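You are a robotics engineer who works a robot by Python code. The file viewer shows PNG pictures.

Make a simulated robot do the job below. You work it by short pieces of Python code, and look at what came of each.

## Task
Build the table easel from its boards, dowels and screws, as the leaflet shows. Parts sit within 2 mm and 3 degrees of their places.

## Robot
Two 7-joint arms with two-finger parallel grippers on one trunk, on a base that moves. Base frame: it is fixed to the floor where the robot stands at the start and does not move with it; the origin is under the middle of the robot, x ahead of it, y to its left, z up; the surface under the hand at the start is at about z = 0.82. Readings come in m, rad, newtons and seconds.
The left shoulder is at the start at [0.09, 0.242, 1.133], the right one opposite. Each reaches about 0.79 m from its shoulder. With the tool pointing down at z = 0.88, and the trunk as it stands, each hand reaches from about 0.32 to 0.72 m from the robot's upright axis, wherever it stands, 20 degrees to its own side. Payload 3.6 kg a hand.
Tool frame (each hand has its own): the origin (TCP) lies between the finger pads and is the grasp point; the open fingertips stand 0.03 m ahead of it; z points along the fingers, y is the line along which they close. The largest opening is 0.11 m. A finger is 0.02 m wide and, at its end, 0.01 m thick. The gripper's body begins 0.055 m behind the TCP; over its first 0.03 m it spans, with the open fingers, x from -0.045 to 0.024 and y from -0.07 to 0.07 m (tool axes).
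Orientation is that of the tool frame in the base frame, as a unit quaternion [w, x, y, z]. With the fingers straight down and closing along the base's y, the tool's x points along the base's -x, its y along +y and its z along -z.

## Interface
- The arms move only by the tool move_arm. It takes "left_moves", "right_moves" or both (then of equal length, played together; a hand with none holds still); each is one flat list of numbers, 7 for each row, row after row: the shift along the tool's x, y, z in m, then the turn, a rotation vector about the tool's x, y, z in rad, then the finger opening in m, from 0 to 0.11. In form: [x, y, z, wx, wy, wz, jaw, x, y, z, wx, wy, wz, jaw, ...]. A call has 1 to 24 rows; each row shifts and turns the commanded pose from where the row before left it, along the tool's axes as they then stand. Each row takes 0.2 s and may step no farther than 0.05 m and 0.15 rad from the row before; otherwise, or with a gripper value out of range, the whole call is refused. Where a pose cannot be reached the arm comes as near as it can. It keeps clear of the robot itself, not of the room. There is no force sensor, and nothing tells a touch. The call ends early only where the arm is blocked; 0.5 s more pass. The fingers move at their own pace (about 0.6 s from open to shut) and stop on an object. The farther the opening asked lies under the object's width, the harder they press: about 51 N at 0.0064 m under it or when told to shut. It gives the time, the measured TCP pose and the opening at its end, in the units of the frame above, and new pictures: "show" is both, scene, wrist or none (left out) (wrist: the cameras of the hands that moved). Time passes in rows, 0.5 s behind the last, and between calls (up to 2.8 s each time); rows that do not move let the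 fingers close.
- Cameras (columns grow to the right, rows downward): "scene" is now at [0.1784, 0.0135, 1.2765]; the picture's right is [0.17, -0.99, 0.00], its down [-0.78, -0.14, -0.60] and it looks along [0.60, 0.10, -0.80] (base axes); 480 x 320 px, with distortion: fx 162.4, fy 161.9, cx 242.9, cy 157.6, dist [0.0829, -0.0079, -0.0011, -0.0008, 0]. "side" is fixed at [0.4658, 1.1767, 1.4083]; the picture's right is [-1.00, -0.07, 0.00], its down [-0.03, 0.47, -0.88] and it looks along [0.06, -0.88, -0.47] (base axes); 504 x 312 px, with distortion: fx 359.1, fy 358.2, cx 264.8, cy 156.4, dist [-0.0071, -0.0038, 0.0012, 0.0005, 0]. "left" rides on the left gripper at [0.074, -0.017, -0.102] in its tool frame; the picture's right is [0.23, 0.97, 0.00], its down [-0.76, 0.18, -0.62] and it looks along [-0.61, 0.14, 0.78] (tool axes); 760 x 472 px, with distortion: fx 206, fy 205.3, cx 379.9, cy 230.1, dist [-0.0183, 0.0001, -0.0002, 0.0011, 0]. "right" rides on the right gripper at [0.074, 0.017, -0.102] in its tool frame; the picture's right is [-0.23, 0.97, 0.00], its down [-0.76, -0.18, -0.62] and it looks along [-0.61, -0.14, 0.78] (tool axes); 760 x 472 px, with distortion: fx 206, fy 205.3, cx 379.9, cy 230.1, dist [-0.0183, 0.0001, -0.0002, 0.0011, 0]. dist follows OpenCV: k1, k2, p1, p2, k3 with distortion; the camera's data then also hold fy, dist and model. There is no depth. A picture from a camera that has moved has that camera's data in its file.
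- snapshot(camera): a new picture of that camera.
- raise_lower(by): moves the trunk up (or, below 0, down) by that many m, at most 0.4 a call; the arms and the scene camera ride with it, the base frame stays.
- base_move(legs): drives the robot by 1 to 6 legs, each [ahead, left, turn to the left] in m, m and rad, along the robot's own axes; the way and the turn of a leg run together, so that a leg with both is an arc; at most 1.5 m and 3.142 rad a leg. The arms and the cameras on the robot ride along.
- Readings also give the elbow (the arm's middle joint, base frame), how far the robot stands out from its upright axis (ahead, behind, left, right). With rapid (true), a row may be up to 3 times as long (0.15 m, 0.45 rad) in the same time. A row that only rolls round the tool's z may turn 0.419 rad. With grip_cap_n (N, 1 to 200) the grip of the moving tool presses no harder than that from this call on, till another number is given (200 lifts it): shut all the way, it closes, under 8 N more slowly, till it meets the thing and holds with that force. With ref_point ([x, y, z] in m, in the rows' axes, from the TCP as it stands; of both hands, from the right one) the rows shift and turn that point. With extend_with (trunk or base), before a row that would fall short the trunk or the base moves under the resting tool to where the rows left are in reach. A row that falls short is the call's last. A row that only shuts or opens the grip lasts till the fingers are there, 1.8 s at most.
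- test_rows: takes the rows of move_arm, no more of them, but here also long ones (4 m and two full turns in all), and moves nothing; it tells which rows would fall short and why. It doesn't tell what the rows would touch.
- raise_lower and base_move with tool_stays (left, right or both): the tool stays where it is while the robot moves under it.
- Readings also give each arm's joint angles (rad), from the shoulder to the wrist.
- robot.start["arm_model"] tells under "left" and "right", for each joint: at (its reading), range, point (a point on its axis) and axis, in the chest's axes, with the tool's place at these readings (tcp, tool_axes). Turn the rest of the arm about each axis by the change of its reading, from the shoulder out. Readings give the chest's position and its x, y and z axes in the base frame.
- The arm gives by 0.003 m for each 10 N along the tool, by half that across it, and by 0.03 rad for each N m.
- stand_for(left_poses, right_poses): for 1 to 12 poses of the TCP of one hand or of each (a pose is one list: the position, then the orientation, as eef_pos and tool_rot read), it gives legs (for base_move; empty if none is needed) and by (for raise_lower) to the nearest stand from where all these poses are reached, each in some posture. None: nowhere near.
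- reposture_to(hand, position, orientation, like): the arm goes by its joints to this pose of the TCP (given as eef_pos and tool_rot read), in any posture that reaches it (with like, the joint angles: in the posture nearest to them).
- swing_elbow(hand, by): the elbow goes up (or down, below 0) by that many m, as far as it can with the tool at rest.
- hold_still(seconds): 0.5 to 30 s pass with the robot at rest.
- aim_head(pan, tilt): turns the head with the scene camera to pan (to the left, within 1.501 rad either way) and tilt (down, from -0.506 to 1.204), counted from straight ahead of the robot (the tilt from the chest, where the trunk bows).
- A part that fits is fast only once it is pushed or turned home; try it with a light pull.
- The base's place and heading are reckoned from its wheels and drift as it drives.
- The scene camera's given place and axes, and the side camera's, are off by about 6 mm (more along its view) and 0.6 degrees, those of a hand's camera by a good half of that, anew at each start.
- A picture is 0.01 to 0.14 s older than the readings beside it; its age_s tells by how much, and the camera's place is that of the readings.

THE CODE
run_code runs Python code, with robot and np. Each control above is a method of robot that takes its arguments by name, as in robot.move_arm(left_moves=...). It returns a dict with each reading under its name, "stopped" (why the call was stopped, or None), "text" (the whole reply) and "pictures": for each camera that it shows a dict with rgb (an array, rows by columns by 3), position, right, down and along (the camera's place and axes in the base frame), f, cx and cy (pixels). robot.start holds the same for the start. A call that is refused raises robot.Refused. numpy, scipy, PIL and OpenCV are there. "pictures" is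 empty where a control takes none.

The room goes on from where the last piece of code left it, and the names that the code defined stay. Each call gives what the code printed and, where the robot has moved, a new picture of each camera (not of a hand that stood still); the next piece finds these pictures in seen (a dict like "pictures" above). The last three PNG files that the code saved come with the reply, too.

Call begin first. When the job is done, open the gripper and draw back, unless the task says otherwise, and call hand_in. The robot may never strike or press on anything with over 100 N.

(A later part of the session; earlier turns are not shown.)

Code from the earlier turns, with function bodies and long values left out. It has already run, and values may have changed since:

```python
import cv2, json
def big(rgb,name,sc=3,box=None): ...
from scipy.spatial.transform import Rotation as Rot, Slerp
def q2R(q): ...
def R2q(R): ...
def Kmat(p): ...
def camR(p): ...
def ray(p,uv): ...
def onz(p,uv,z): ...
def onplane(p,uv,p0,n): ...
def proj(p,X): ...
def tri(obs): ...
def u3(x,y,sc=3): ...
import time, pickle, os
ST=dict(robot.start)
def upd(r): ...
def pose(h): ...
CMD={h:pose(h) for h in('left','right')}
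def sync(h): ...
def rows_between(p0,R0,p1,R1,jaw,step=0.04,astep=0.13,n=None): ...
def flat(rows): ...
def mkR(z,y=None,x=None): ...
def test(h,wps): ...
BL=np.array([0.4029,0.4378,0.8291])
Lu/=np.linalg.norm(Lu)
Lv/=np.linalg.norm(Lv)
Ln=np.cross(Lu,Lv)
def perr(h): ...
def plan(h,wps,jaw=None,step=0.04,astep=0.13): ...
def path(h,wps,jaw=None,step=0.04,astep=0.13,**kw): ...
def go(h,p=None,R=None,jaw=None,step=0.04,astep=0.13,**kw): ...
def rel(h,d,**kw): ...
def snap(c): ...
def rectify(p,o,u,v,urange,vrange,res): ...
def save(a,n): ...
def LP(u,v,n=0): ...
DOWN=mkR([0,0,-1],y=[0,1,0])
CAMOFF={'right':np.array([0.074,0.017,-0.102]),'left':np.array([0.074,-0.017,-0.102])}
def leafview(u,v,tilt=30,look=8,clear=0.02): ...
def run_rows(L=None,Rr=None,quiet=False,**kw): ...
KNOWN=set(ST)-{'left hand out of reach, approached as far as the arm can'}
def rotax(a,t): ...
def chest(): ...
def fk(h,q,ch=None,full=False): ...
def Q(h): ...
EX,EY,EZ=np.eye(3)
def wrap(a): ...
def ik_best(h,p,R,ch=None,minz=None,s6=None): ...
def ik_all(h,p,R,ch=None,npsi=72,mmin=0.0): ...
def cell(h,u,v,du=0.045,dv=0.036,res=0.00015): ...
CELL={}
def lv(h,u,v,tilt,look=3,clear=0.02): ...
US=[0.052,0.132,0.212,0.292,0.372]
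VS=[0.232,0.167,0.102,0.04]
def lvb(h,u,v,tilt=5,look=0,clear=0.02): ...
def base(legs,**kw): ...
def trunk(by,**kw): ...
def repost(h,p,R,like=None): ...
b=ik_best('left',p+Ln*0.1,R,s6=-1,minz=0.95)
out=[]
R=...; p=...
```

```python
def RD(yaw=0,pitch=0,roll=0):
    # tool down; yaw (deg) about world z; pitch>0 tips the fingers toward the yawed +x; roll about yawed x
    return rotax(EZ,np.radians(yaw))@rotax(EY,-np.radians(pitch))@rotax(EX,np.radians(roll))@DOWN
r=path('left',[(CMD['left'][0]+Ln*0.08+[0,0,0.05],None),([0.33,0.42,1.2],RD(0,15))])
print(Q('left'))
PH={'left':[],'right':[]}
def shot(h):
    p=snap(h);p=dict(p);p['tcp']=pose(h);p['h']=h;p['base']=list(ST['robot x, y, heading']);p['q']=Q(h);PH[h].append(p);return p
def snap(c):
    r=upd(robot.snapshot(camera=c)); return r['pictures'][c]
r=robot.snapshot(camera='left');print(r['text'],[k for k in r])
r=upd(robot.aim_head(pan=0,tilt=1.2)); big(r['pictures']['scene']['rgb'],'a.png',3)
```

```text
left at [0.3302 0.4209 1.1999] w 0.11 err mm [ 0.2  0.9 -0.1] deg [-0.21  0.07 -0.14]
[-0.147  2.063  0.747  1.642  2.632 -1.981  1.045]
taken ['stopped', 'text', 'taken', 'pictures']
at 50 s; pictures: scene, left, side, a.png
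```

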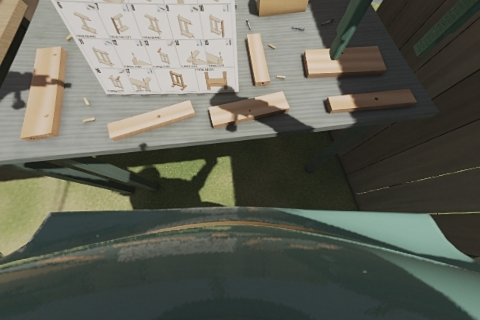

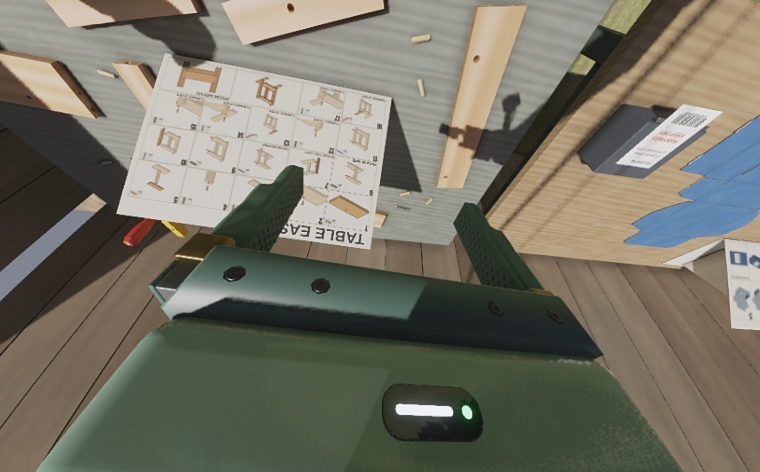

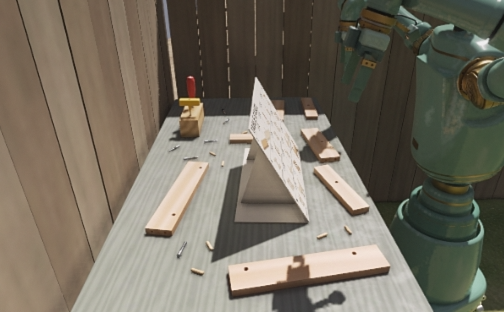

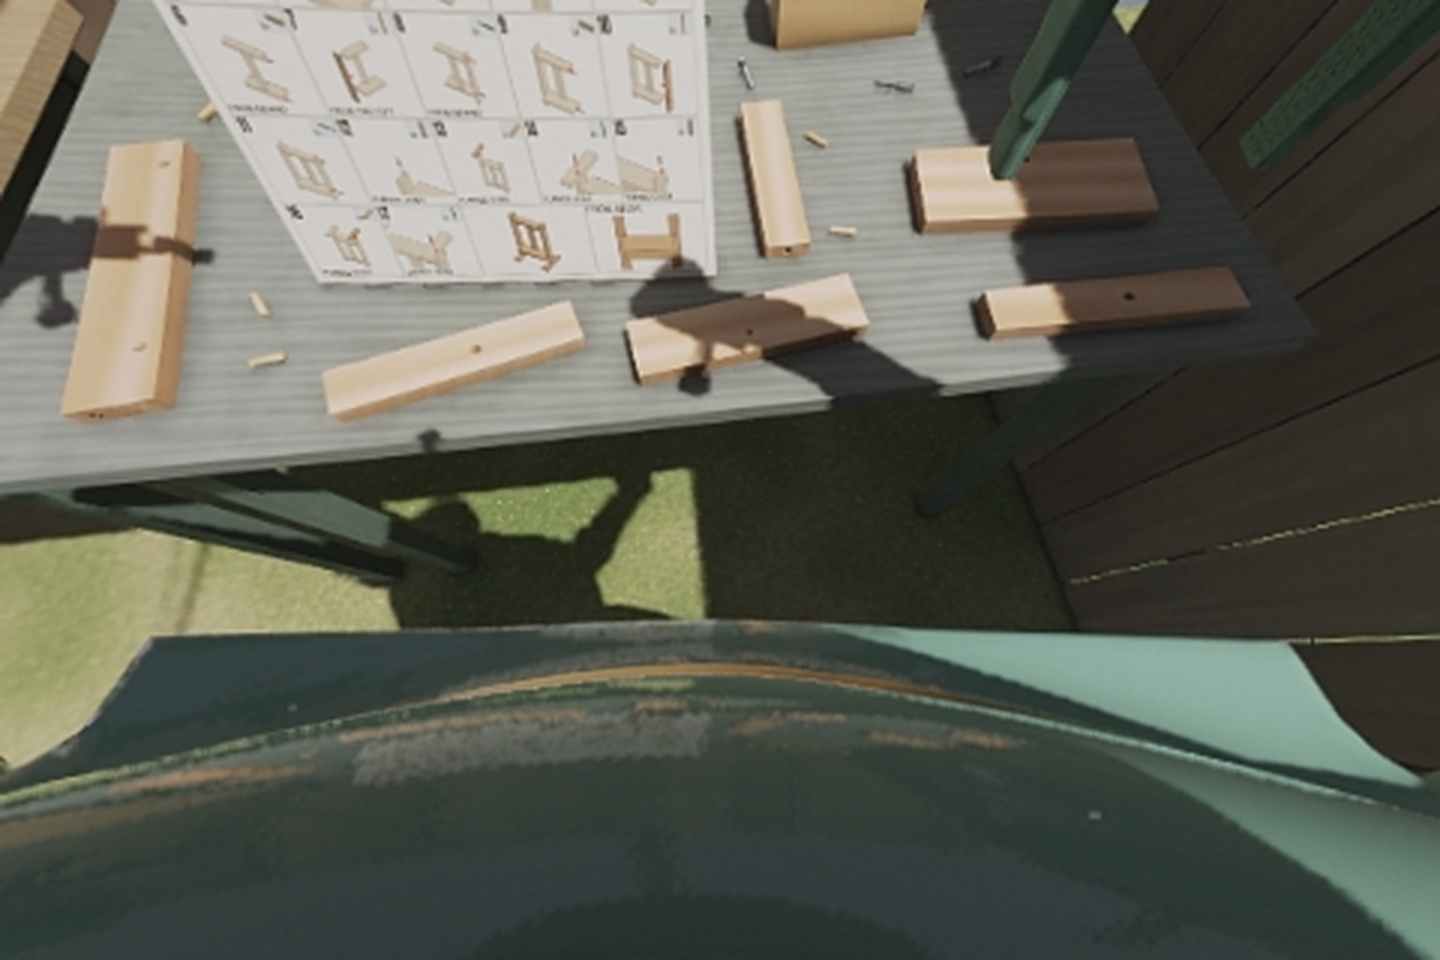

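```python
def snap(c): return robot.snapshot(camera=c)['pictures'][c]
robot.aim_head(pan=0,tilt=0.85)
def reach_ok(h,wps):
    rows=plan(h,wps,step=0.15,astep=0.4)
    if len(rows)>24: rows=plan(h,wps,step=0.4,astep=0.9)
    t=robot.test_rows(**{h+'_moves':flat(rows)})['text']; return t.startswith('every'),t
def calpose(h,tgt,roll,tu,tv,dist):
    z=-Ln+Lu*np.tan(np.radians(tu))+Lv*np.tan(np.radians(tv)); R=mkR(z,x=-Lv)@rotax(EZ,np.radians(roll))
    d=R@np.array([-0.33,0,0.94]); d/=np.linalg.norm(d)
    c=tgt-d*dist; p=c-R@CAMOFF[h]
    pts=[p+R@np.array([a,b,0.03]) for a in(-.01,.01) for b in(-.07,.07)]+[p+R@np.array([a,b,-0.055]) for a in(-.05,.1) for b in(-.08,.08)]
    m=min((x-BL)@Ln for x in pts)
    if m<0.035: p=p+Ln*(0.035-m)
    zmin=min(x[2] for x in pts)
    return p,R,zmin
CAL={'left':[],'right':[]}
def runcal(h,lst,tgt):
    for a in lst:
        p,R,zm=calpose(h,tgt,*a)
        if zm<0.88: print('low',a,zm);continue
        mid=(p+CMD[h][0])/2+Ln*0.03;Rm_=Slerp([0,1],Rot.from_matrix([CMD[h][1],R]))(0.5).as_matrix()
        ok,t=reach_ok(h,[(mid,Rm_),(p,R)])
        if not ok: print('skip',a,t[:110]);continue
        r=path(h,[(mid,Rm_),(p,R)],quiet=True)
        upd(robot.hold_still(seconds=0.5))
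        CAL[h].append(shot(h)); print(a,perr(h)[0].round(1),perr(h)[1].round(2))
go('left',LP(0.12,0.25,0.16),RD(0,45))
runcal('left',[(0,0,-10,0.24),(0,25,-10,0.22),(0,0,-35,0.26),(40,0,-20,0.25),(80,10,-10,0.24),(120,0,-15,0.25),(170,0,-20,0.25),(170,20,5,0.22),(120,25,-20,0.28),(60,25,10,0.24),(0,10,15,0.3),(-40,10,-10,0.24),(-80,15,-10,0.24),(-40,-15,-20,0.26),(0,0,-20,0.2)],LP(0.17,0.16))
```

```text
left at [0.3936 0.317  1.127 ] w 0.11 err mm [0.6 1.2 2.1] deg [-0.13  0.23  0.32]
(0, 0, -10, 0.24) [-0.6  0.6  2.3] [-0.04  0.2   0.03]
(0, 25, -10, 0.22) [-2.  -1.6 -0.5] [ 0.14 -0.03  0.13]
(0, 0, -35, 0.26) [ 1.2  0.1 -0.9] [-0.13  0.07  0.09]
(40, 0, -20, 0.25) [-0.  -0.3 -0.5] [ 0.22 -0.06  0.12]
(80, 10, -10, 0.24) [-0.2  1.  -0.6] [-0.1   0.06  0.11]
(120, 0, -15, 0.25) [-0.6  1.2 -1.7] [-0.06  0.08 -0.04]
(170, 0, -20, 0.25) [ 0.2 -0.1 -0.5] [-0.07 -0.16 -0.07]
(170, 20, 5, 0.22) [1.5 0.9 0.1] [-0.18  0.05  0.02]
(120, 25, -20, 0.28) [ 0.1  0.2 -1.6] [0.1  0.05 0.  ]
(60, 25, 10, 0.24) [-0.  -1.3 -0.3] [-0.1   0.22  0.05]
skip (0, 10, 15, 0.3) left hand would fall short: row 3, 4 (row 3: joint 4 at its end (1 is at the shoulder); short by 0.009 m and 0
(-40, 10, -10, 0.24) [ 0.6 -0.7  0.2] [0.33 0.15 0.04]
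(-80, 15, -10, 0.24) [-1.  -0.5  1.5] [ 0.09 -0.06 -0.17]
(-40, -15, -20, 0.26) [-0.5  0.3  1.3] [-0.01  0.12 -0.18]
(0, 0, -20, 0.2) [ 1.5  0.3 -0. ] [ 0.23 -0.24 -0.  ]
at 85 s; pictures: scene, left, side
```

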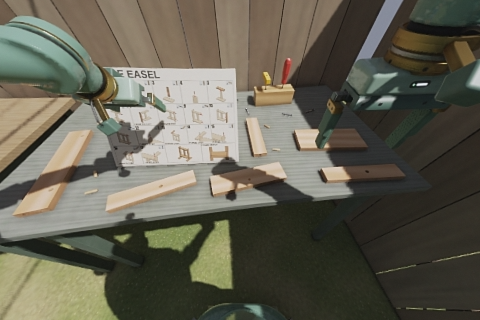

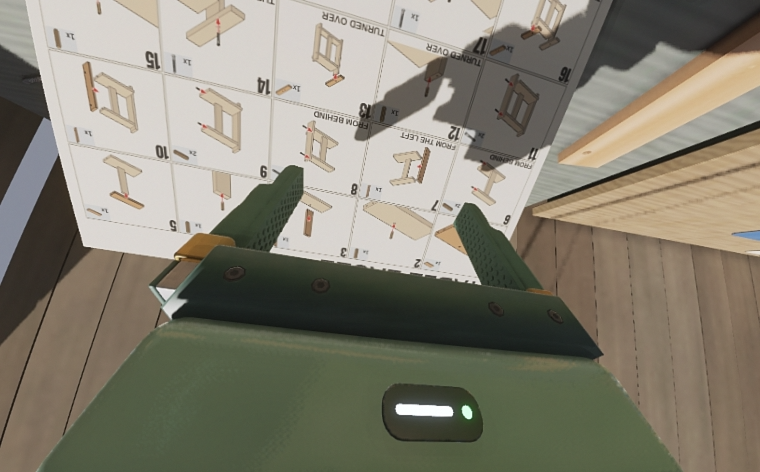

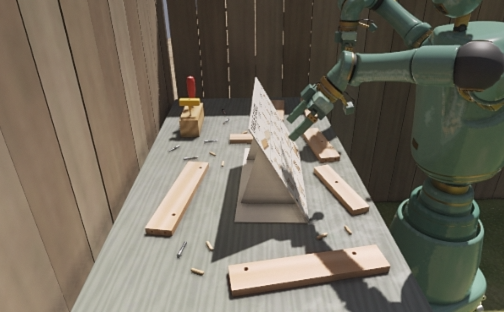

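```python
r=path('left',[(CMD['left'][0]+Ln*0.08,None),([0.25,0.48,1.15],RD(0,15))])
go('right',LP(0.36,0.25,0.16),RD(0,45))
runcal('right',[(0,0,-10,0.24),(0,-25,-10,0.22),(0,0,-35,0.26),(40,0,-20,0.25),(80,-10,-10,0.24),(120,0,-15,0.25),(170,0,-20,0.25),(170,-20,5,0.22),(120,-25,-20,0.28),(60,-25,10,0.24),(0,-10,10,0.26),(-40,-10,-10,0.24),(-80,-15,-10,0.24),(-40,10,-20,0.26),(0,0,-20,0.2)],LP(0.29,0.16))
r=path('right',[(CMD['right'][0]+Ln*0.08,None),([0.30,-0.2,1.15],RD(0,15))])
```

```text
left at [0.2499 0.4814 1.149 ] w 0.11 err mm [-0.1  1.4 -1. ] deg [-0.31 -0.4  -0.27]
right at [0.4022 0.0763 1.1218] w 0.11 err mm [-3.3  0.2 -2.1] deg [ 0.13 -0.18 -0.32]
(0, 0, -10, 0.24) [-0.   3.1  0.1] [0.12 0.05 0.23]
(0, -25, -10, 0.22) [-1.7 -1.4  3.8] [ 0.09 -0.38  0.03]
(0, 0, -35, 0.26) [-1.7 -1.7  0.8] [ 0.01 -0.15  0.  ]
(40, 0, -20, 0.25) [ 0.7  0.6 -0.5] [-0.1   0.17  0.16]
(80, -10, -10, 0.24) [1.  1.5 0.4] [-0.11 -0.19  0.19]
(120, 0, -15, 0.25) [-2.7  1.1 -0.4] [-0.28 -0.28  0.27]
(170, 0, -20, 0.25) [-3.2  0.4 -0.7] [-0.   -0.14  0.08]
(170, -20, 5, 0.22) [ 1.2  1.1 -1.5] [-0.16 -0.31  0.22]
(120, -25, -20, 0.28) [-0.  -0.8  0.1] [-0.01 -0.14  0.03]
skip (60, -25, 10, 0.24) right hand would fall short: row 3, 4 (row 3: joint 5 at its end (1 is at the shoulder); short by 0.009 m and 
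(0, -10, 10, 0.26) [-0.8  1.7 -0.3] [-0.17  0.06  0.14]
(-40, -10, -10, 0.24) [-2.8  0.5  0.9] [-0.02 -0.02  0.28]
(-80, -15, -10, 0.24) [-1.8 -1.  -0. ] [-0.23  0.1  -0.1 ]
(-40, 10, -20, 0.26) [-0.5  2.2 -0.9] [ 0.14 -0.19  0.3 ]
(0, 0, -20, 0.2) [-1.4  0.   1. ] [-0.33  0.22  0.16]
right at [ 0.3007 -0.2024  1.149 ] w 0.11 err mm [ 0.7 -2.4 -1. ] deg [ 0.39 -0.29  0.51]
at 125 s; pictures: scene, right, left, side
```

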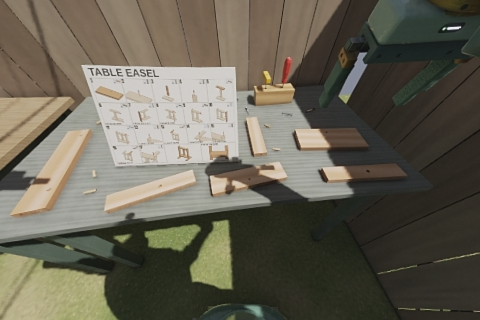

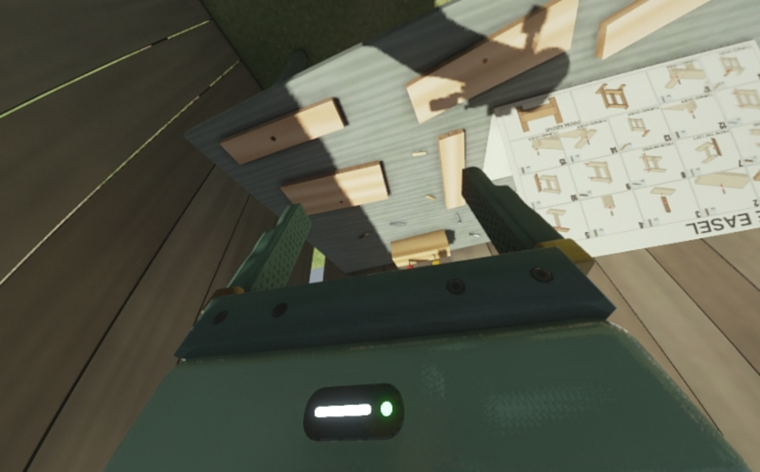

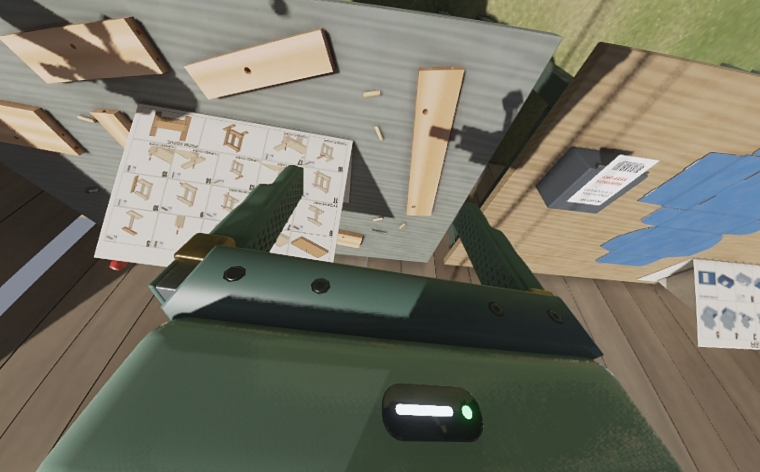

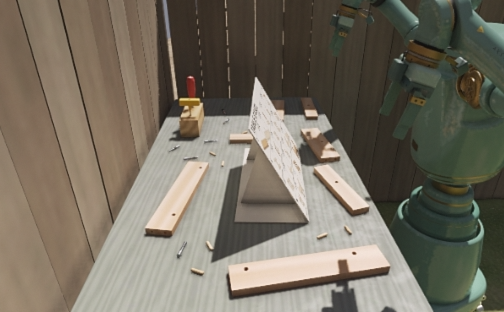

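```python
from scipy.optimize import least_squares
from scipy import ndimage as ndi
pickle.dump(CAL,open('cal.pkl','wb'))
# nominal camera rotation in the tool frame
NOM={}
for h in CAL:
    Rs=[p['tcp'][1].T@camR(p) for p in CAL[h]];ts=[p['tcp'][1].T@(p['position']-p['tcp'][0]) for p in CAL[h]]
    NOM[h]=(np.mean(ts,0),Rot.from_matrix(Rs).mean().as_matrix());print(h,NOM[h],np.std(ts,0),np.std([Rot.from_matrix(NOM[h][1].T@r).as_rotvec() for r in Rs],0))
def gmask(h):
    m=np.ones((472,760),np.uint8)
    poly={'right':[(100,472),(170,350),(205,290),(285,198),(316,205),(316,268),(485,243),(455,200),(457,160),(490,160),(600,240),(625,315),(760,460),(760,472)],
          'left':[(30,472),(155,320),(140,280),(170,235),(280,158),(310,160),(310,200),(285,255),(470,283),(447,225),(455,195),(485,198),(565,290),(615,355),(690,472)]}[h]
    cv2.fillPoly(m,[np.array(poly)],0);m[:3]=0;m[:,:3]=0;m[:,-3:]=0;return m
GM={h:gmask(h) for h in CAL}
def withpose(p,t,R):
    q=dict(p);q['position']=np.array(t);q['right'],q['down'],q['along']=R[:,0],R[:,1],R[:,2];return q
IM=CAL['left']+CAL['right']
RES=0.0004
def rect2(p,o,u,v):
    us=np.arange(-0.01,0.435,RES);vs=np.arange(-0.01,0.31,RES);U,V=np.meshgrid(us,vs)
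    uv=proj(p,o+U.reshape(-1,1)*u+V.reshape(-1,1)*v).astype(np.float32).reshape(len(vs),len(us),2)
    g=np.log(np.asarray(p['rgb']).astype(np.float32).mean(2)+10)
    a=cv2.remap(g,uv[...,0],uv[...,1],cv2.INTER_CUBIC);m=cv2.remap(GM[p['h']],uv[...,0],uv[...,1],cv2.INTER_NEAREST)
    a=cv2.GaussianBlur(a,(0,0),1.5);a=np.clip(a-cv2.morphologyEx(a,cv2.MORPH_CLOSE,np.ones((19,19))),-1,0)
    return a,m
feats=[(0.0165+0.08*i,0.258-0.0645*j) for i in range(5) for j in range(3)]+[(0.052+0.08*i,0.232-0.0645*j) for i in range(5) for j in range(4)]+[(0.085+0.08*i,0.258-0.0645*j) for i in range(5) for j in range(3)]+[(0.03+0.035*i,0.28) for i in range(5)]
def match(cams,plane,srch=16,H=34):
    RI=[rect2(p,*plane) for p in cams];obs=[];F0=[]
    for (u,v) in feats:
        cx=int((u+0.01)/RES);cy=int((v+0.01)/RES)
        ok=[k for k,(a,m) in enumerate(RI) if cx>H+srch and cy>H+srch and m[cy-H-4:cy+H+5,cx-H-4:cx+H+5].min()>0]
        if len(ok)<4: continue
        best=None
        for k0 in ok[::2]:
            T=RI[k0][0][cy-H:cy+H+1,cx-H:cx+H+1];res=[]
            for k in ok:
                c=cv2.matchTemplate(RI[k][0][cy-H-srch:cy+H+srch+1,cx-H-srch:cx+H+srch+1],T,cv2.TM_CCOEFF_NORMED)
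                iy,ix=np.unravel_index(c.argmax(),c.shape)
                if c.max()<0.85 or min(iy,ix)==0 or iy==c.shape[0]-1 or ix==c.shape[1]-1: continue
                dx=0.5*(c[iy,ix-1]-c[iy,ix+1])/(c[iy,ix-1]-2*c[iy,ix]+c[iy,ix+1]);dy=0.5*(c[iy-1,ix]-c[iy+1,ix])/(c[iy-1,ix]-2*c[iy,ix]+c[iy+1,ix])
                res.append((k,(cx+ix+dx-srch)*RES-0.01,(cy+iy+dy-srch)*RES-0.01))
            if best is None or len(res)>len(best): best=res
        if len(best)<4: continue
        for k,uu,vv in best: obs.append((k,len(F0),*proj(cams[k],plane[0]+uu*plane[1]+vv*plane[2])))
        F0.append(np.mean([b[1:] for b in best],0))
    return np.array(obs),np.array(F0)
t0=time.time();obs,F0=match(IM,(BL,Lu,Lv));print(len(obs),len(F0),np.bincount(obs[:,0].astype(int)),time.time()-t0)
```

```text
left (array([ 0.0737, -0.0172, -0.1023]), array([[ 0.2272, -0.7613, -0.6072],
       [ 0.9738,  0.1778,  0.1415],
       [ 0.0003, -0.6235,  0.7818]])) [0.0008 0.0008 0.0009] [0.0011 0.0014 0.0015]
right (array([ 0.0744,  0.0175, -0.1017]), array([[-0.2268, -0.7613, -0.6075],
       [ 0.9739, -0.1773, -0.1415],
       [ 0.    , -0.6237,  0.7817]])) [0.0008 0.0011 0.0008] [0.0009 0.0015 0.0011]
814 55 [33 29 37 29 34 31 14 32 28 32 26 17 32 26 35 31 40 28 19 22 44 31 30 36 21 25 23 29] 47.57149600982666
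at 125 s; pictures: none, as the robot has not moved
```

```python
from scipy.sparse import lil_matrix
def rv2R(v): return Rot.from_rotvec(v).as_matrix()
def ba(obs,F0,x0=None,sp=0.0007,sr=0.0015):
    n=len(IM);nf=len(F0);ki=obs[:,0].astype(int);fi=obs[:,1].astype(int)
    def unpack(x):
        he={'left':x[0:6],'right':x[6:12]};Rp=rv2R(x[15:18]);plane=(BL+x[12:15],Rp@Lu,Rp@Lv)
        cams=[]
        for k,p in enumerate(IM):
            d=x[18+6*k:24+6*k];R=camR(p)@rv2R(d[3:]);t=p['position']+d[:3];e=he[p['h']]
            cams.append(withpose(p,t+R@e[:3],R@rv2R(e[3:])))
        return he,plane,cams,x[18+6*n:].reshape(-1,2)
    def f(x):
        he,plane,cams,F=unpack(x);r=np.zeros((len(obs),2))
        X=plane[0]+F[:,:1]*plane[1]+F[:,1:]*plane[2]
        for k in range(n): m=ki==k;r[m]=(proj(cams[k],X[fi[m]])-obs[m,2:])/0.2
        d=x[18:18+6*n].reshape(n,6)/np.array([sp]*3+[sr]*3)
        return np.r_[r.ravel(),d.ravel(),(F-F0).ravel()/0.02]
    if x0 is None:x0=np.zeros(18+6*n)
    x0=np.r_[x0[:18+6*n],F0.ravel()]
    s_=least_squares(f,x0,loss='soft_l1',f_scale=2,x_scale=0.001,max_nfev=15)
    return s_,unpack(s_.x)
t0=time.time();sol,(he,plane,cams,F)=ba(obs,F0);print(time.time()-t0)
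r_=sol.fun[:2*len(obs)]*0.2;print('px rms',r_.std(),np.median(np.abs(r_)))
cov=np.linalg.inv(sol.jac.T@sol.jac);print(he,np.sqrt(np.diag(cov))[:12]*1000,plane)
d=sol.x[18:18+6*len(IM)].reshape(-1,6)*1000;print(d.round(1),d.std(0))
```

```text
24.777985095977783
px rms 0.26722628278428123 0.044733316147741675
{'left': array([-0.004 , -0.0004,  0.007 , -0.0038,  0.0034,  0.0003]), 'right': array([-0.0002, -0.0003,  0.0061, -0.0031,  0.0055, -0.0021])} [0.2551 0.5599 0.9422 0.5816 0.829  0.9186 0.2482 0.5668 0.9507 0.5784 0.808  0.9457] (array([0.4017, 0.4356, 0.8296]), array([ 0.0549, -0.9985, -0.0019]), array([0.5003, 0.0259, 0.8655]))
[[ 0.1 -0.2  0.8  0.1 -0.7 -0.8]
 [ 0.2 -0.1  0.5  0.4  0.  -0.4]
 [-0.8  0.4 -0.5  0.5 -0.8 -0.3]
 [ 0.6 -0.4 -0.5 -0.4  0.7 -1.8]
 [-0.3  0.6 -0.4 -0.1 -0.2  0. ]
 [ 0.4 -0.4  0.6 -0.1  1.1 -0.9]
 [-0.4 -0.3 -0.6  1.1  0.1  0.2]
 [ 1.  -0.3  1.3 -1.  -0.6 -0.8]
 [-0.2  0.2 -0.  -0.8  1.8  0.6]
 [ 0.1  0.1 -1.2 -0.5 -0.6  0.6]
 [-0.4  0.8  0.2  0.3 -0.1  1. ]
 [-0.4  0.2  1.2  0.4 -0.3  1.5]
 [ 0.5  0.1 -0.1 -0.9 -0.6  0.2]
 [ 0.4  0.1  0.4  1.   0.4  0.8]
 [-0.7 -0.3  0.1 -0.7 -0.1 -0.2]
 [ 0.8 -0.   0.2 -0.  -0.2  0.1]
 [-1.   0.2 -0.3  0.1  0.8 -0.4]
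 [ 0.7 -0.5 -0.1  0.2 -0.7 -0.2]
 [-0.3  1.1 -0.3  1.2 -0.8  0.2]
 [ 0.5 -0.2 -0.9 -0.4  1.3 -0.1]
 [ 1.   0.  -0.2  0.8  0.2 -0.6]
 [-1.1 -0.5 -0.4 -0.2 -0.7 -0.3]
 [ 0.5 -0.2 -0.2  1.  -1.   0.7]
 [ 0.8 -0.7 -0.2  0.2  0.1  0.9]
 [-0.   0.5  0.4 -0.6  0.7 -0.7]
 [-0.5 -0.2 -0.1 -0.2  0.9  0.4]
 [-1.   0.4  0.2 -1.   0.5 -0. ]
 [-0.6 -0.3  0.6 -0.4 -1.   0.2]] [0.6367 0.4044 0.5631 0.6264 0.7329 0.6863]
at 125 s; pictures: none, as the robot has not moved
```

```python
sol2,(he2,plane2,cams2,F2)=ba(obs,F0,sol.x,sp=0.003,sr=0.006)
print(he2)
E1=[];E2=[];A1=[];A2=[]
for p,c in zip(IM,cams2):
    h=p['h'];e=he2[h];Rt=camR(c)@rv2R(e[3:]).T;tt=c['position']-Rt@e[:3]
    Rtool=Rt@NOM[h][1].T;ptool=tt-Rtool@NOM[h][0]
    R1=camR(p)@NOM[h][1].T;p1=p['position']-R1@NOM[h][0]
    E1.append(p1-ptool);E2.append(p['tcp'][0]-ptool)
    A1.append(Rot.from_matrix(R1@Rtool.T).as_rotvec());A2.append(Rot.from_matrix(p['tcp'][1]@Rtool.T).as_rotvec())
E1,E2,A1,A2=[np.array(a)*1000 for a in(E1,E2,A1,A2)]
print(E1.std(0),E2.std(0),((E1+E2)/2).std(0),np.corrcoef(E1.ravel(),E2.ravel())[0,1])
print(A1.std(0),A2.std(0),((A1+A2)/2).std(0),np.corrcoef(A1.ravel(),A2.ravel())[0,1])
# mosaic
acc=[]
for c in cams2:
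    a=rectify(c,*plane2,(-0.015,0.435),(-0.01,0.31),0.0003).astype(np.float32)
    cm=dict(c);cm['rgb']=GM[c['h']]*255;m=rectify(cm,*plane2,(-0.015,0.435),(-0.01,0.31),0.0003)
    a[m<250]=np.nan;acc.append(a.astype(np.float16))
acc=np.array(acc);mos=np.nan_to_num(np.sort(np.nan_to_num(acc,nan=0).astype(np.float32),0)[-4:].mean(0));del acc
save(np.clip(mos,0,255),'a.png')
```

```text
{'left': array([-0.0035,  0.0006,  0.0034, -0.0038,  0.0035,  0.0003]), 'right': array([-0.0009,  0.001 ,  0.0027, -0.0031,  0.0055, -0.0021])}
[0.7331 1.2199 0.5966] [0.6798 0.8753 0.6028] [0.5886 0.9642 0.424 ] 0.47093109515289644
[0.8918 0.812  0.6271] [1.1402 1.2041 1.0678] [0.7599 0.8364 0.6387] 0.18508560811599276
at 125 s; pictures: a.png
```

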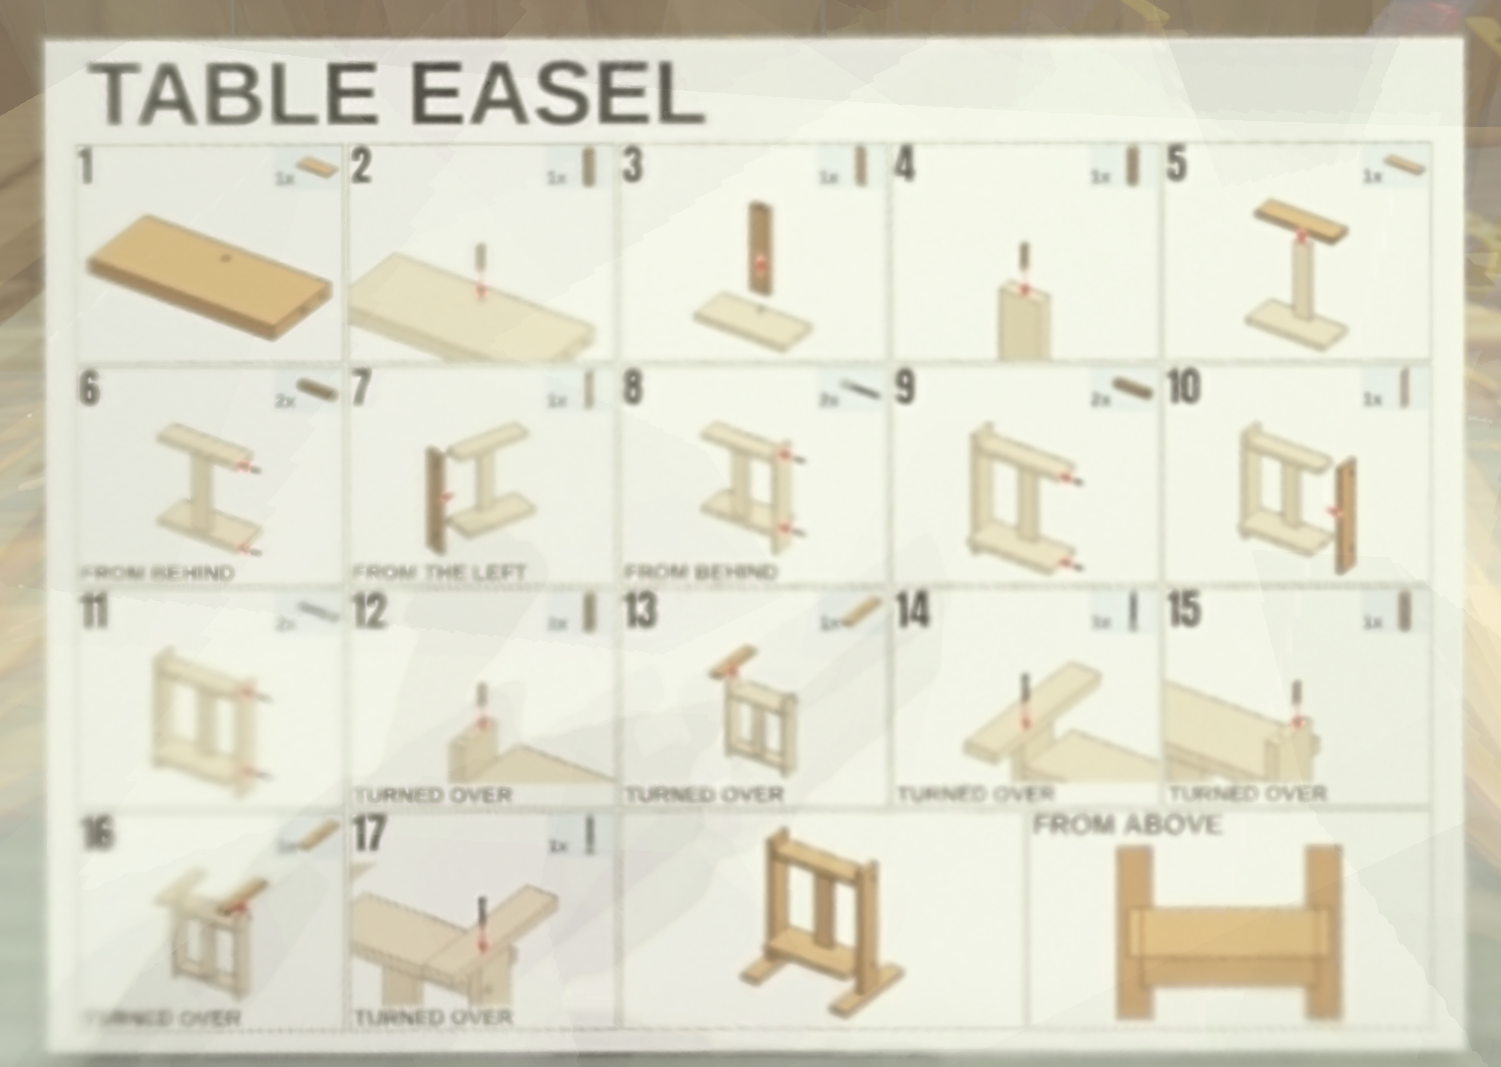

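```python
save(np.clip(mos,0,255),'leaflet.png')
def addviews(h,lst,R):
    for a in lst:
        p=LP(*a);ok,t=reach_ok(h,[(p,R)])
        if not ok: print('skip',a,t[:100]);continue
        go(h,p,R,quiet=True);upd(robot.hold_still(seconds=0.5));CAL[h].append(shot(h))
Rv=RD(0,40)
addviews('right',[(0.6,0.3,0.3),(0.55,0.25,0.12),(0.42,0.28,0.07),(0.27,0.28,0.07),(0.27,0.16,0.07),(0.4,0.16,0.07),(0.4,0.34,0.25),(0.6,0.3,0.25)],Rv)
addviews('left',[(-0.1,0.3,0.28),(-0.08,0.22,0.12),(0.05,0.28,0.07),(0.33,0.28,0.07),(0.33,0.16,0.07),(0.08,0.16,0.07),(0.2,0.36,0.22),(-0.08,0.3,0.25)],Rv)
def avgcam(p):
    h=p['h'];R1=camR(p)@NOM[h][1].T;p1=p['position']-R1@CAMOFF[h];p2,R2=p['tcp']
    R=R1@rv2R(0.35*Rot.from_matrix(R1.T@R2).as_rotvec());t=(p1+p2)/2
    return t,R
for h in CAL:
    sg=1 if h=='left' else -1
    print(NOM[h])
```

```text
skip (0.27, 0.28, 0.07) right hand would fall short: row 1 (row 1: joint 2 at its end (1 is at the shoulder); short by 0.025
skip (0.33, 0.28, 0.07) left hand would fall short: row 2 (row 2: joint 2 at its end (1 is at the shoulder); short by 0.043 
skip (0.33, 0.16, 0.07) left hand would fall short: row 3 (row 3: joint 1, 2 at its end (1 is at the shoulder); short by 0.0
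(array([ 0.0737, -0.0172, -0.1023]), array([[ 0.2272, -0.7613, -0.6072],
       [ 0.9738,  0.1778,  0.1415],
       [ 0.0003, -0.6235,  0.7818]]))
(array([ 0.0744,  0.0175, -0.1017]), array([[-0.2268, -0.7613, -0.6075],
       [ 0.9739, -0.1773, -0.1415],
       [ 0.    , -0.6237,  0.7817]]))
at 151 s; pictures: scene, right, left, side, leaflet.png
```

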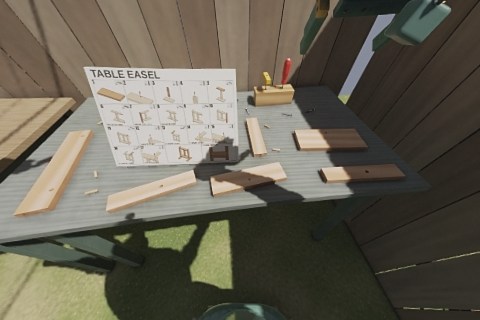

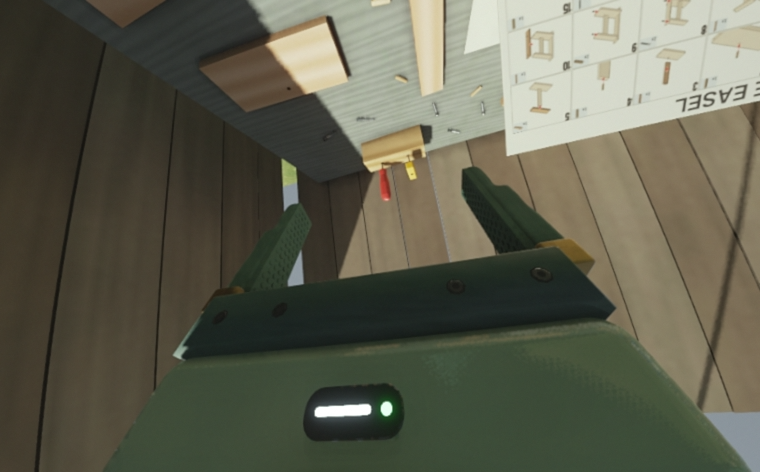

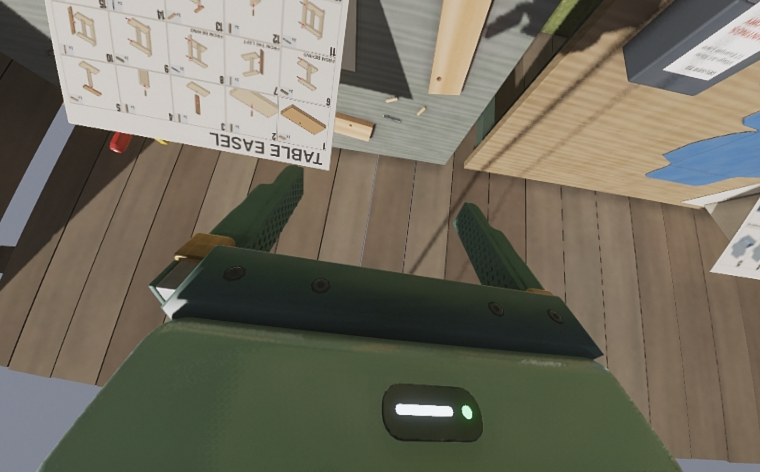

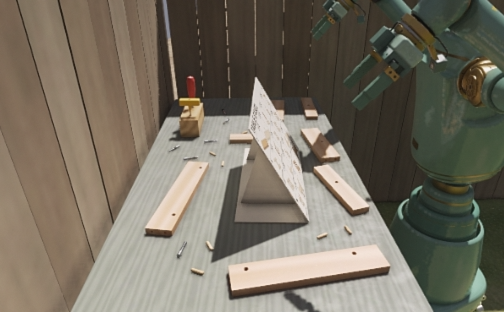

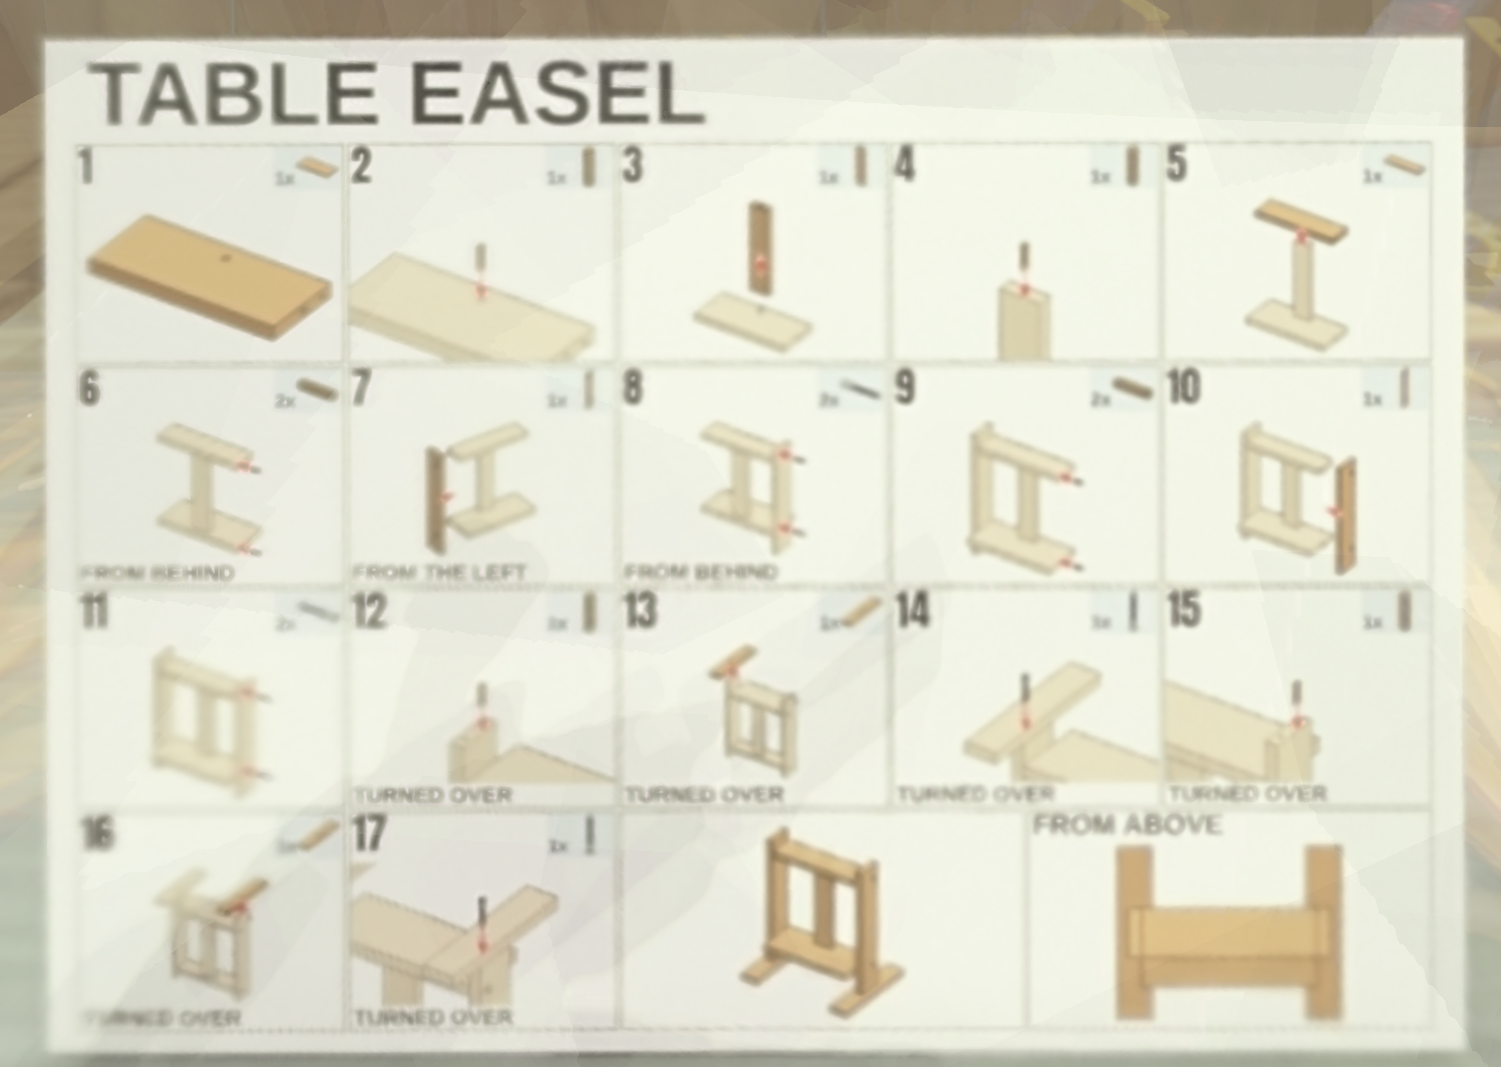

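```python
for h in CAL:
    Rs=[p['tcp'][1].T@camR(p) for p in CAL[h]];ts=[p['tcp'][1].T@(p['position']-p['tcp'][0]) for p in CAL[h]]
    NOM[h]=(np.mean(ts,0),Rot.from_matrix(Rs).mean().as_matrix());print(NOM[h][0])
IM=[]
for p in CAL['left']+CAL['right']:
    t,R=avgcam(p);IM.append(withpose(p,t+R@CAMOFF[p['h']],R@NOM[p['h']][1]))
cams0=[withpose(p,p['position']+camR(p)@he[p['h']][:3],camR(p)@rv2R(he[p['h']][3:])) for p in IM]
obs,F0=match(cams0,plane,srch=10);print(len(obs),np.bincount(obs[:,0].astype(int)))
x0=np.zeros(18+6*len(IM));x0[:18]=sol.x[:18]
sol,(he,plane,cams,F)=ba(obs,F0,x0,sp=0.00045,sr=0.0008)
r_=sol.fun[:2*len(obs)].reshape(-1,2)*0.2;keep=np.abs(r_).max(1)<0.5;print(keep.mean())
obs=obs[keep];sol,(he,plane,cams,F)=ba(obs,F,sol.x,sp=0.00045,sr=0.0008)
cov=np.linalg.inv(sol.jac.T@sol.jac);print(he,np.sqrt(np.diag(cov))[:12]*1000,plane)
d=sol.x[18:18+6*len(IM)].reshape(-1,6)*1000;print(d.std(0))
pickle.dump(CAL,open('cal.pkl','wb'))
```

```text
[ 0.0736 -0.0172 -0.1023]
[ 0.074   0.0176 -0.1016]
1188 [36 32 36 28 35 32 34 31 35 35 27 21 31 26 44 25 20 20 36 38 34 32 39 27 18 20 39 38 28 38 22 29 24 25 32 13 11 23 18 33 23]
0.9907407407407407
{'left': array([-0.004 , -0.0001,  0.0062, -0.0041,  0.0031,  0.0001]), 'right': array([-0.0002, -0.0003,  0.0052, -0.0027,  0.0055, -0.002 ])} [0.1435 0.2678 0.3303 0.3507 0.4219 0.4763 0.1489 0.2625 0.3393 0.3637 0.4119 0.4757] (array([0.402 , 0.4357, 0.8293]), array([ 0.0551, -0.9985, -0.0019]), array([0.4992, 0.0259, 0.8661]))
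[0.4796 0.3414 0.4037 0.3839 0.4145 0.4927]
at 151 s; pictures: none, as the robot has not moved
```

```python
HE={h:(CAMOFF[h]+NOM[h][1]@he[h][:3],NOM[h][1]@rv2R(he[h][3:])) for h in he};print(HE)
def shot(h):
    p=dict(snap(h));p['tcp']=pose(h);p['h']=h;p['base']=list(ST['robot x, y, heading']);p['q']=Q(h);p['w']=ST[h+'_width']
    t,R=avgcam(p);p=withpose(p,t+R@HE[h][0],R@HE[h][1]);p['T']=(t,R);p['cmd']=CMD[h];PH[h].append(p);return p
def hold(t=0.5): return upd(robot.hold_still(seconds=t))
run_rows(L=plan('left',[([0.2,0.5,1.2],RD(0,10))]),Rr=plan('right',[([0.22,-0.2,1.15],RD(0,10))]))
base([[0.14,0,0]])
def topview(p,xr,yr,z=0.838,res=0.0005):
    return rectify(p,[0,0,z],-EY,EX,(-yr[1],-yr[0]),xr,res)
SV=[]
for pp,R in [([0.42,-0.35,1.0],RD(0,0)),([0.55,-0.33,1.0],RD(0,5)),([0.62,-0.12,1.03],RD(0,10)),([0.45,-0.1,1.0],RD(0,0))]:
    r=go('right',pp,R);hold();SV.append(shot('right'));print(ST['right_elbow'])
save(np.hstack([SV[0]['rgb'],SV[1]['rgb']]),'a.png');save(np.hstack([SV[2]['rgb'],SV[3]['rgb']]),'b.png')
```

```text
{'left': (array([ 0.0695, -0.02  , -0.0971]), array([[ 0.2291, -0.759 , -0.6095],
       [ 0.9734,  0.1771,  0.1452],
       [-0.0023, -0.6266,  0.7794]])), 'right': (array([ 0.0711,  0.0162, -0.0977]), array([[-0.2219, -0.7602, -0.6106],
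       [ 0.9751, -0.1749, -0.1366],
       [-0.003 , -0.6257,  0.7801]]))}
left at [0.1983 0.5018 1.2005] w 0.11 err mm [-1.7  1.8  0.5] deg [0.23 0.02 0.02]
right at [ 0.22   -0.2001  1.1484] w 0.11 err mm [-0.  -0.1 -1.6] deg [-0.03 -0.21  0.34]
base [-0.0006, 0.0016, -0.004] None {}
right at [ 0.4207 -0.3501  0.9983] w 0.11 err mm [ 0.7 -0.1 -1.7] deg [ 0.23 -0.   -0.11]
[0.1961, -0.5324, 1.1943]
right at [ 0.5482 -0.3304  0.9993] w 0.11 err mm [-1.8 -0.4 -0.7] deg [ 0.12  0.41 -0.11]
[0.286, -0.4754, 1.2174]
right at [ 0.6186 -0.1163  1.0275] w 0.11 err mm [-1.4  3.7 -2.5] deg [0.11 0.13 0.01]
[0.3802, -0.317, 1.2318]
right at [ 0.4512 -0.0993  0.9996] w 0.11 err mm [ 1.2  0.7 -0.4] deg [ 0.11 -0.11  0.11]
[0.3591, -0.373, 1.2355]
at 164 s; pictures: scene, right, left, side, a.png, b.png
```

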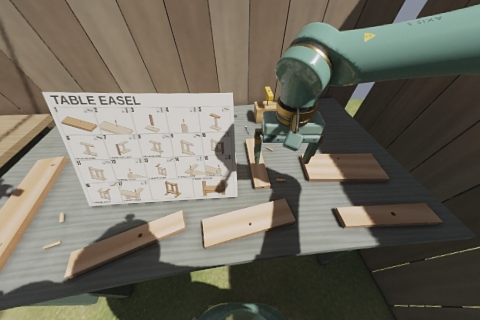

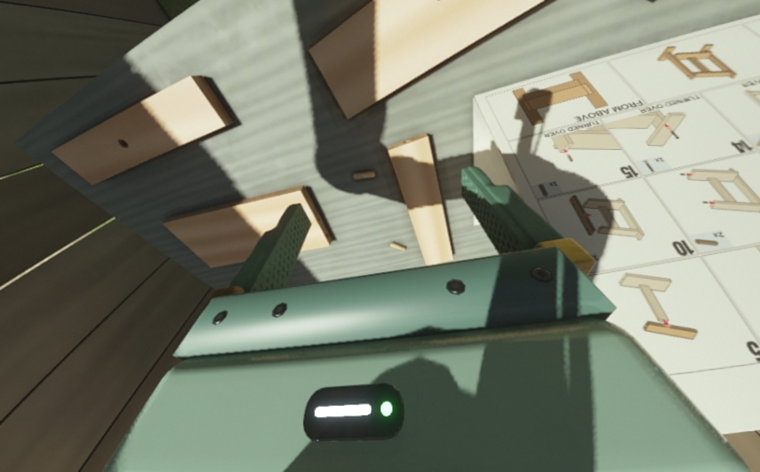

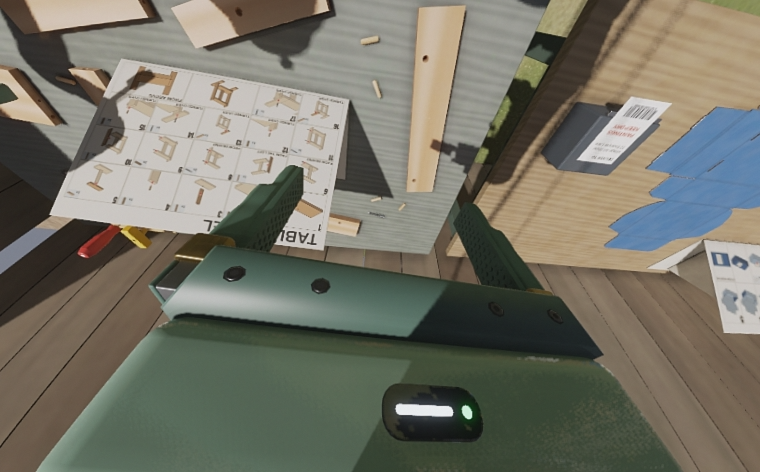

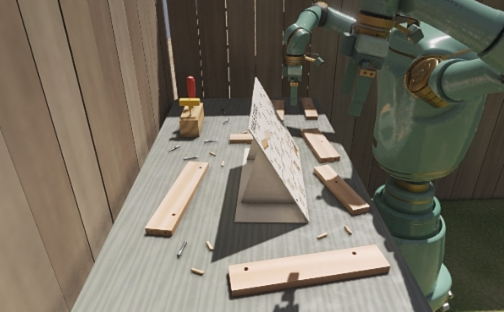

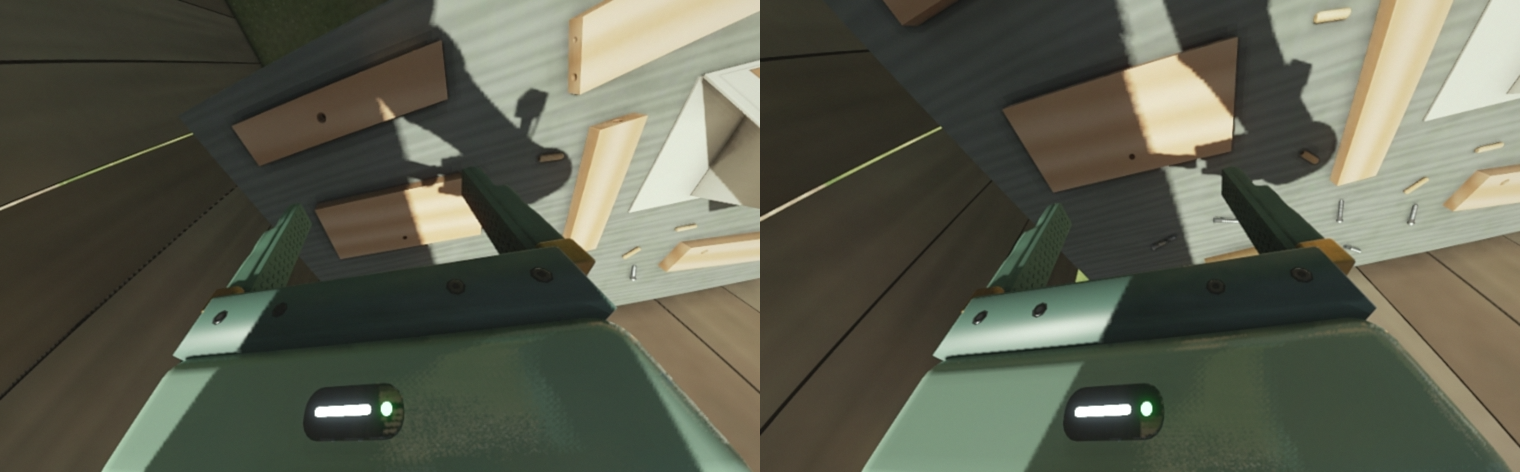

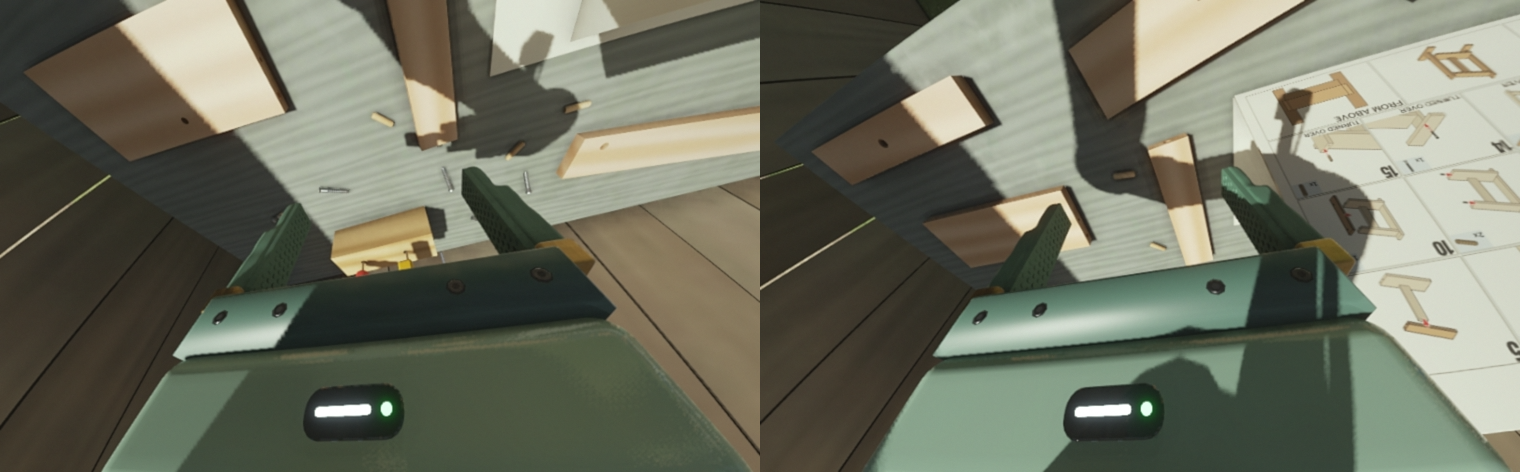

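```python
print('ledge',tri([(SV[0],(315,208)),(SV[1],(1003-760,109)),(SV[2],(24,72)),(SV[3],(924-760,219))]))
print('ledge',tri([(SV[0],(339,260)),(SV[1],(1053-760,192)),(SV[2],(129,161))]))
print('hole',tri([(SV[0],(405,237.5)),(SV[1],(1132-760,157)),(SV[2],(185,121))]))
print('foothole',tri([(SV[0],(321.5,117.5)),(SV[3],(883-760,143.5))]))
print('tablecorner',tri([(SV[0],(183,119)),(SV[3],(776-760,146))]))
# fence foot on the ground
for uv in [(228,2),(260,62)]: print('fence',onz(SV[0],uv,0))
for uv in [(372,265),(405,318)]: print('fence',onz(seen['scene'],uv,0))
o1,d1=ray(SV[0],(0,209));o1,d2=ray(SV[0],(190,134));n1=np.cross(d1,d2)
o2,d3=ray(SV[2],(0,258));o2,d4=ray(SV[2],(108,177));n2=np.cross(d3,d4)
print(n1/np.linalg.norm(n1),n2/np.linalg.norm(n2),np.linalg.solve(np.array([n1[:2],n2[:2]]),[n1@o1-n1[2]*1,n2@o2-n2[2]*1]))
def mosaic(views,xr,yr,z,res):
    best=None
    for p in views:
        a=topview(p,xr,yr,z,res).astype(np.float32);cm=dict(p);cm['rgb']=GM[p['h']]*255;m=topview(cm,xr,yr,z,res)>250
        ys=np.arange(-yr[1],-yr[0],res)[:a.shape[1]];xs=np.arange(xr[1],xr[0],-res)[:a.shape[0]];Y,X=np.meshgrid(-ys,xs)
        D=(X-p['position'][0])**2+(Y-p['position'][1])**2+(z-p['position'][2])**2;D[~m]=9
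        if best is None:best,out=D,a*m[...,None]
        else:
            k=D<best;out[k]=a[k];best=np.minimum(best,D)
    out=np.ascontiguousarray((255*(out/255)**0.75).astype(np.uint8))
    for x in np.arange(np.ceil(xr[0]*10)/10,xr[1],0.1):
        v=int((xr[1]-x)/res);cv2.line(out,(0,v),(15,v),(255,0,0));cv2.putText(out,'%.1f'%x,(16,v+4),0,0.45,(255,0,0))
    for y in np.arange(np.ceil(yr[0]*10)/10,yr[1],0.1):
        u=int((yr[1]-y)/res);cv2.line(out,(u,0),(u,15),(255,0,0));cv2.putText(out,'%.1f'%y,(u-12,30),0,0.45,(255,0,0))
    return out
save(mosaic(SV,(0.25,1.0),(-0.65,0.2),0.835,0.00065),'a.png')
```

```text
ledge (array([ 0.491 , -0.4667,  0.8319]), [0.0016, 0.002, 0.003, 0.0034])
ledge (array([ 0.6006, -0.4647,  0.8384]), [0.0009, 0.0005, 0.0009])
hole (array([ 0.5766, -0.3416,  0.838 ]), [0.001, 0.0011, 0.0004])
foothole (array([ 0.3783, -0.4056,  0.8378]), [0.0006, 0.0006])
tablecorner (array([ 0.3426, -0.5702,  0.8261]), [0.0013, 0.0013])
fence [ 0.0297 -0.8256  0.    ]
fence [ 0.2155 -0.8074  0.    ]
fence [ 0.391  -0.8296  0.    ]
fence [ 0.1652 -0.8677  0.    ]
[ 0.9992  0.0391 -0.0033] [ 0.9824  0.1866 -0.0049] [0.2895 1.1788]
at 164 s; pictures: a.png
```

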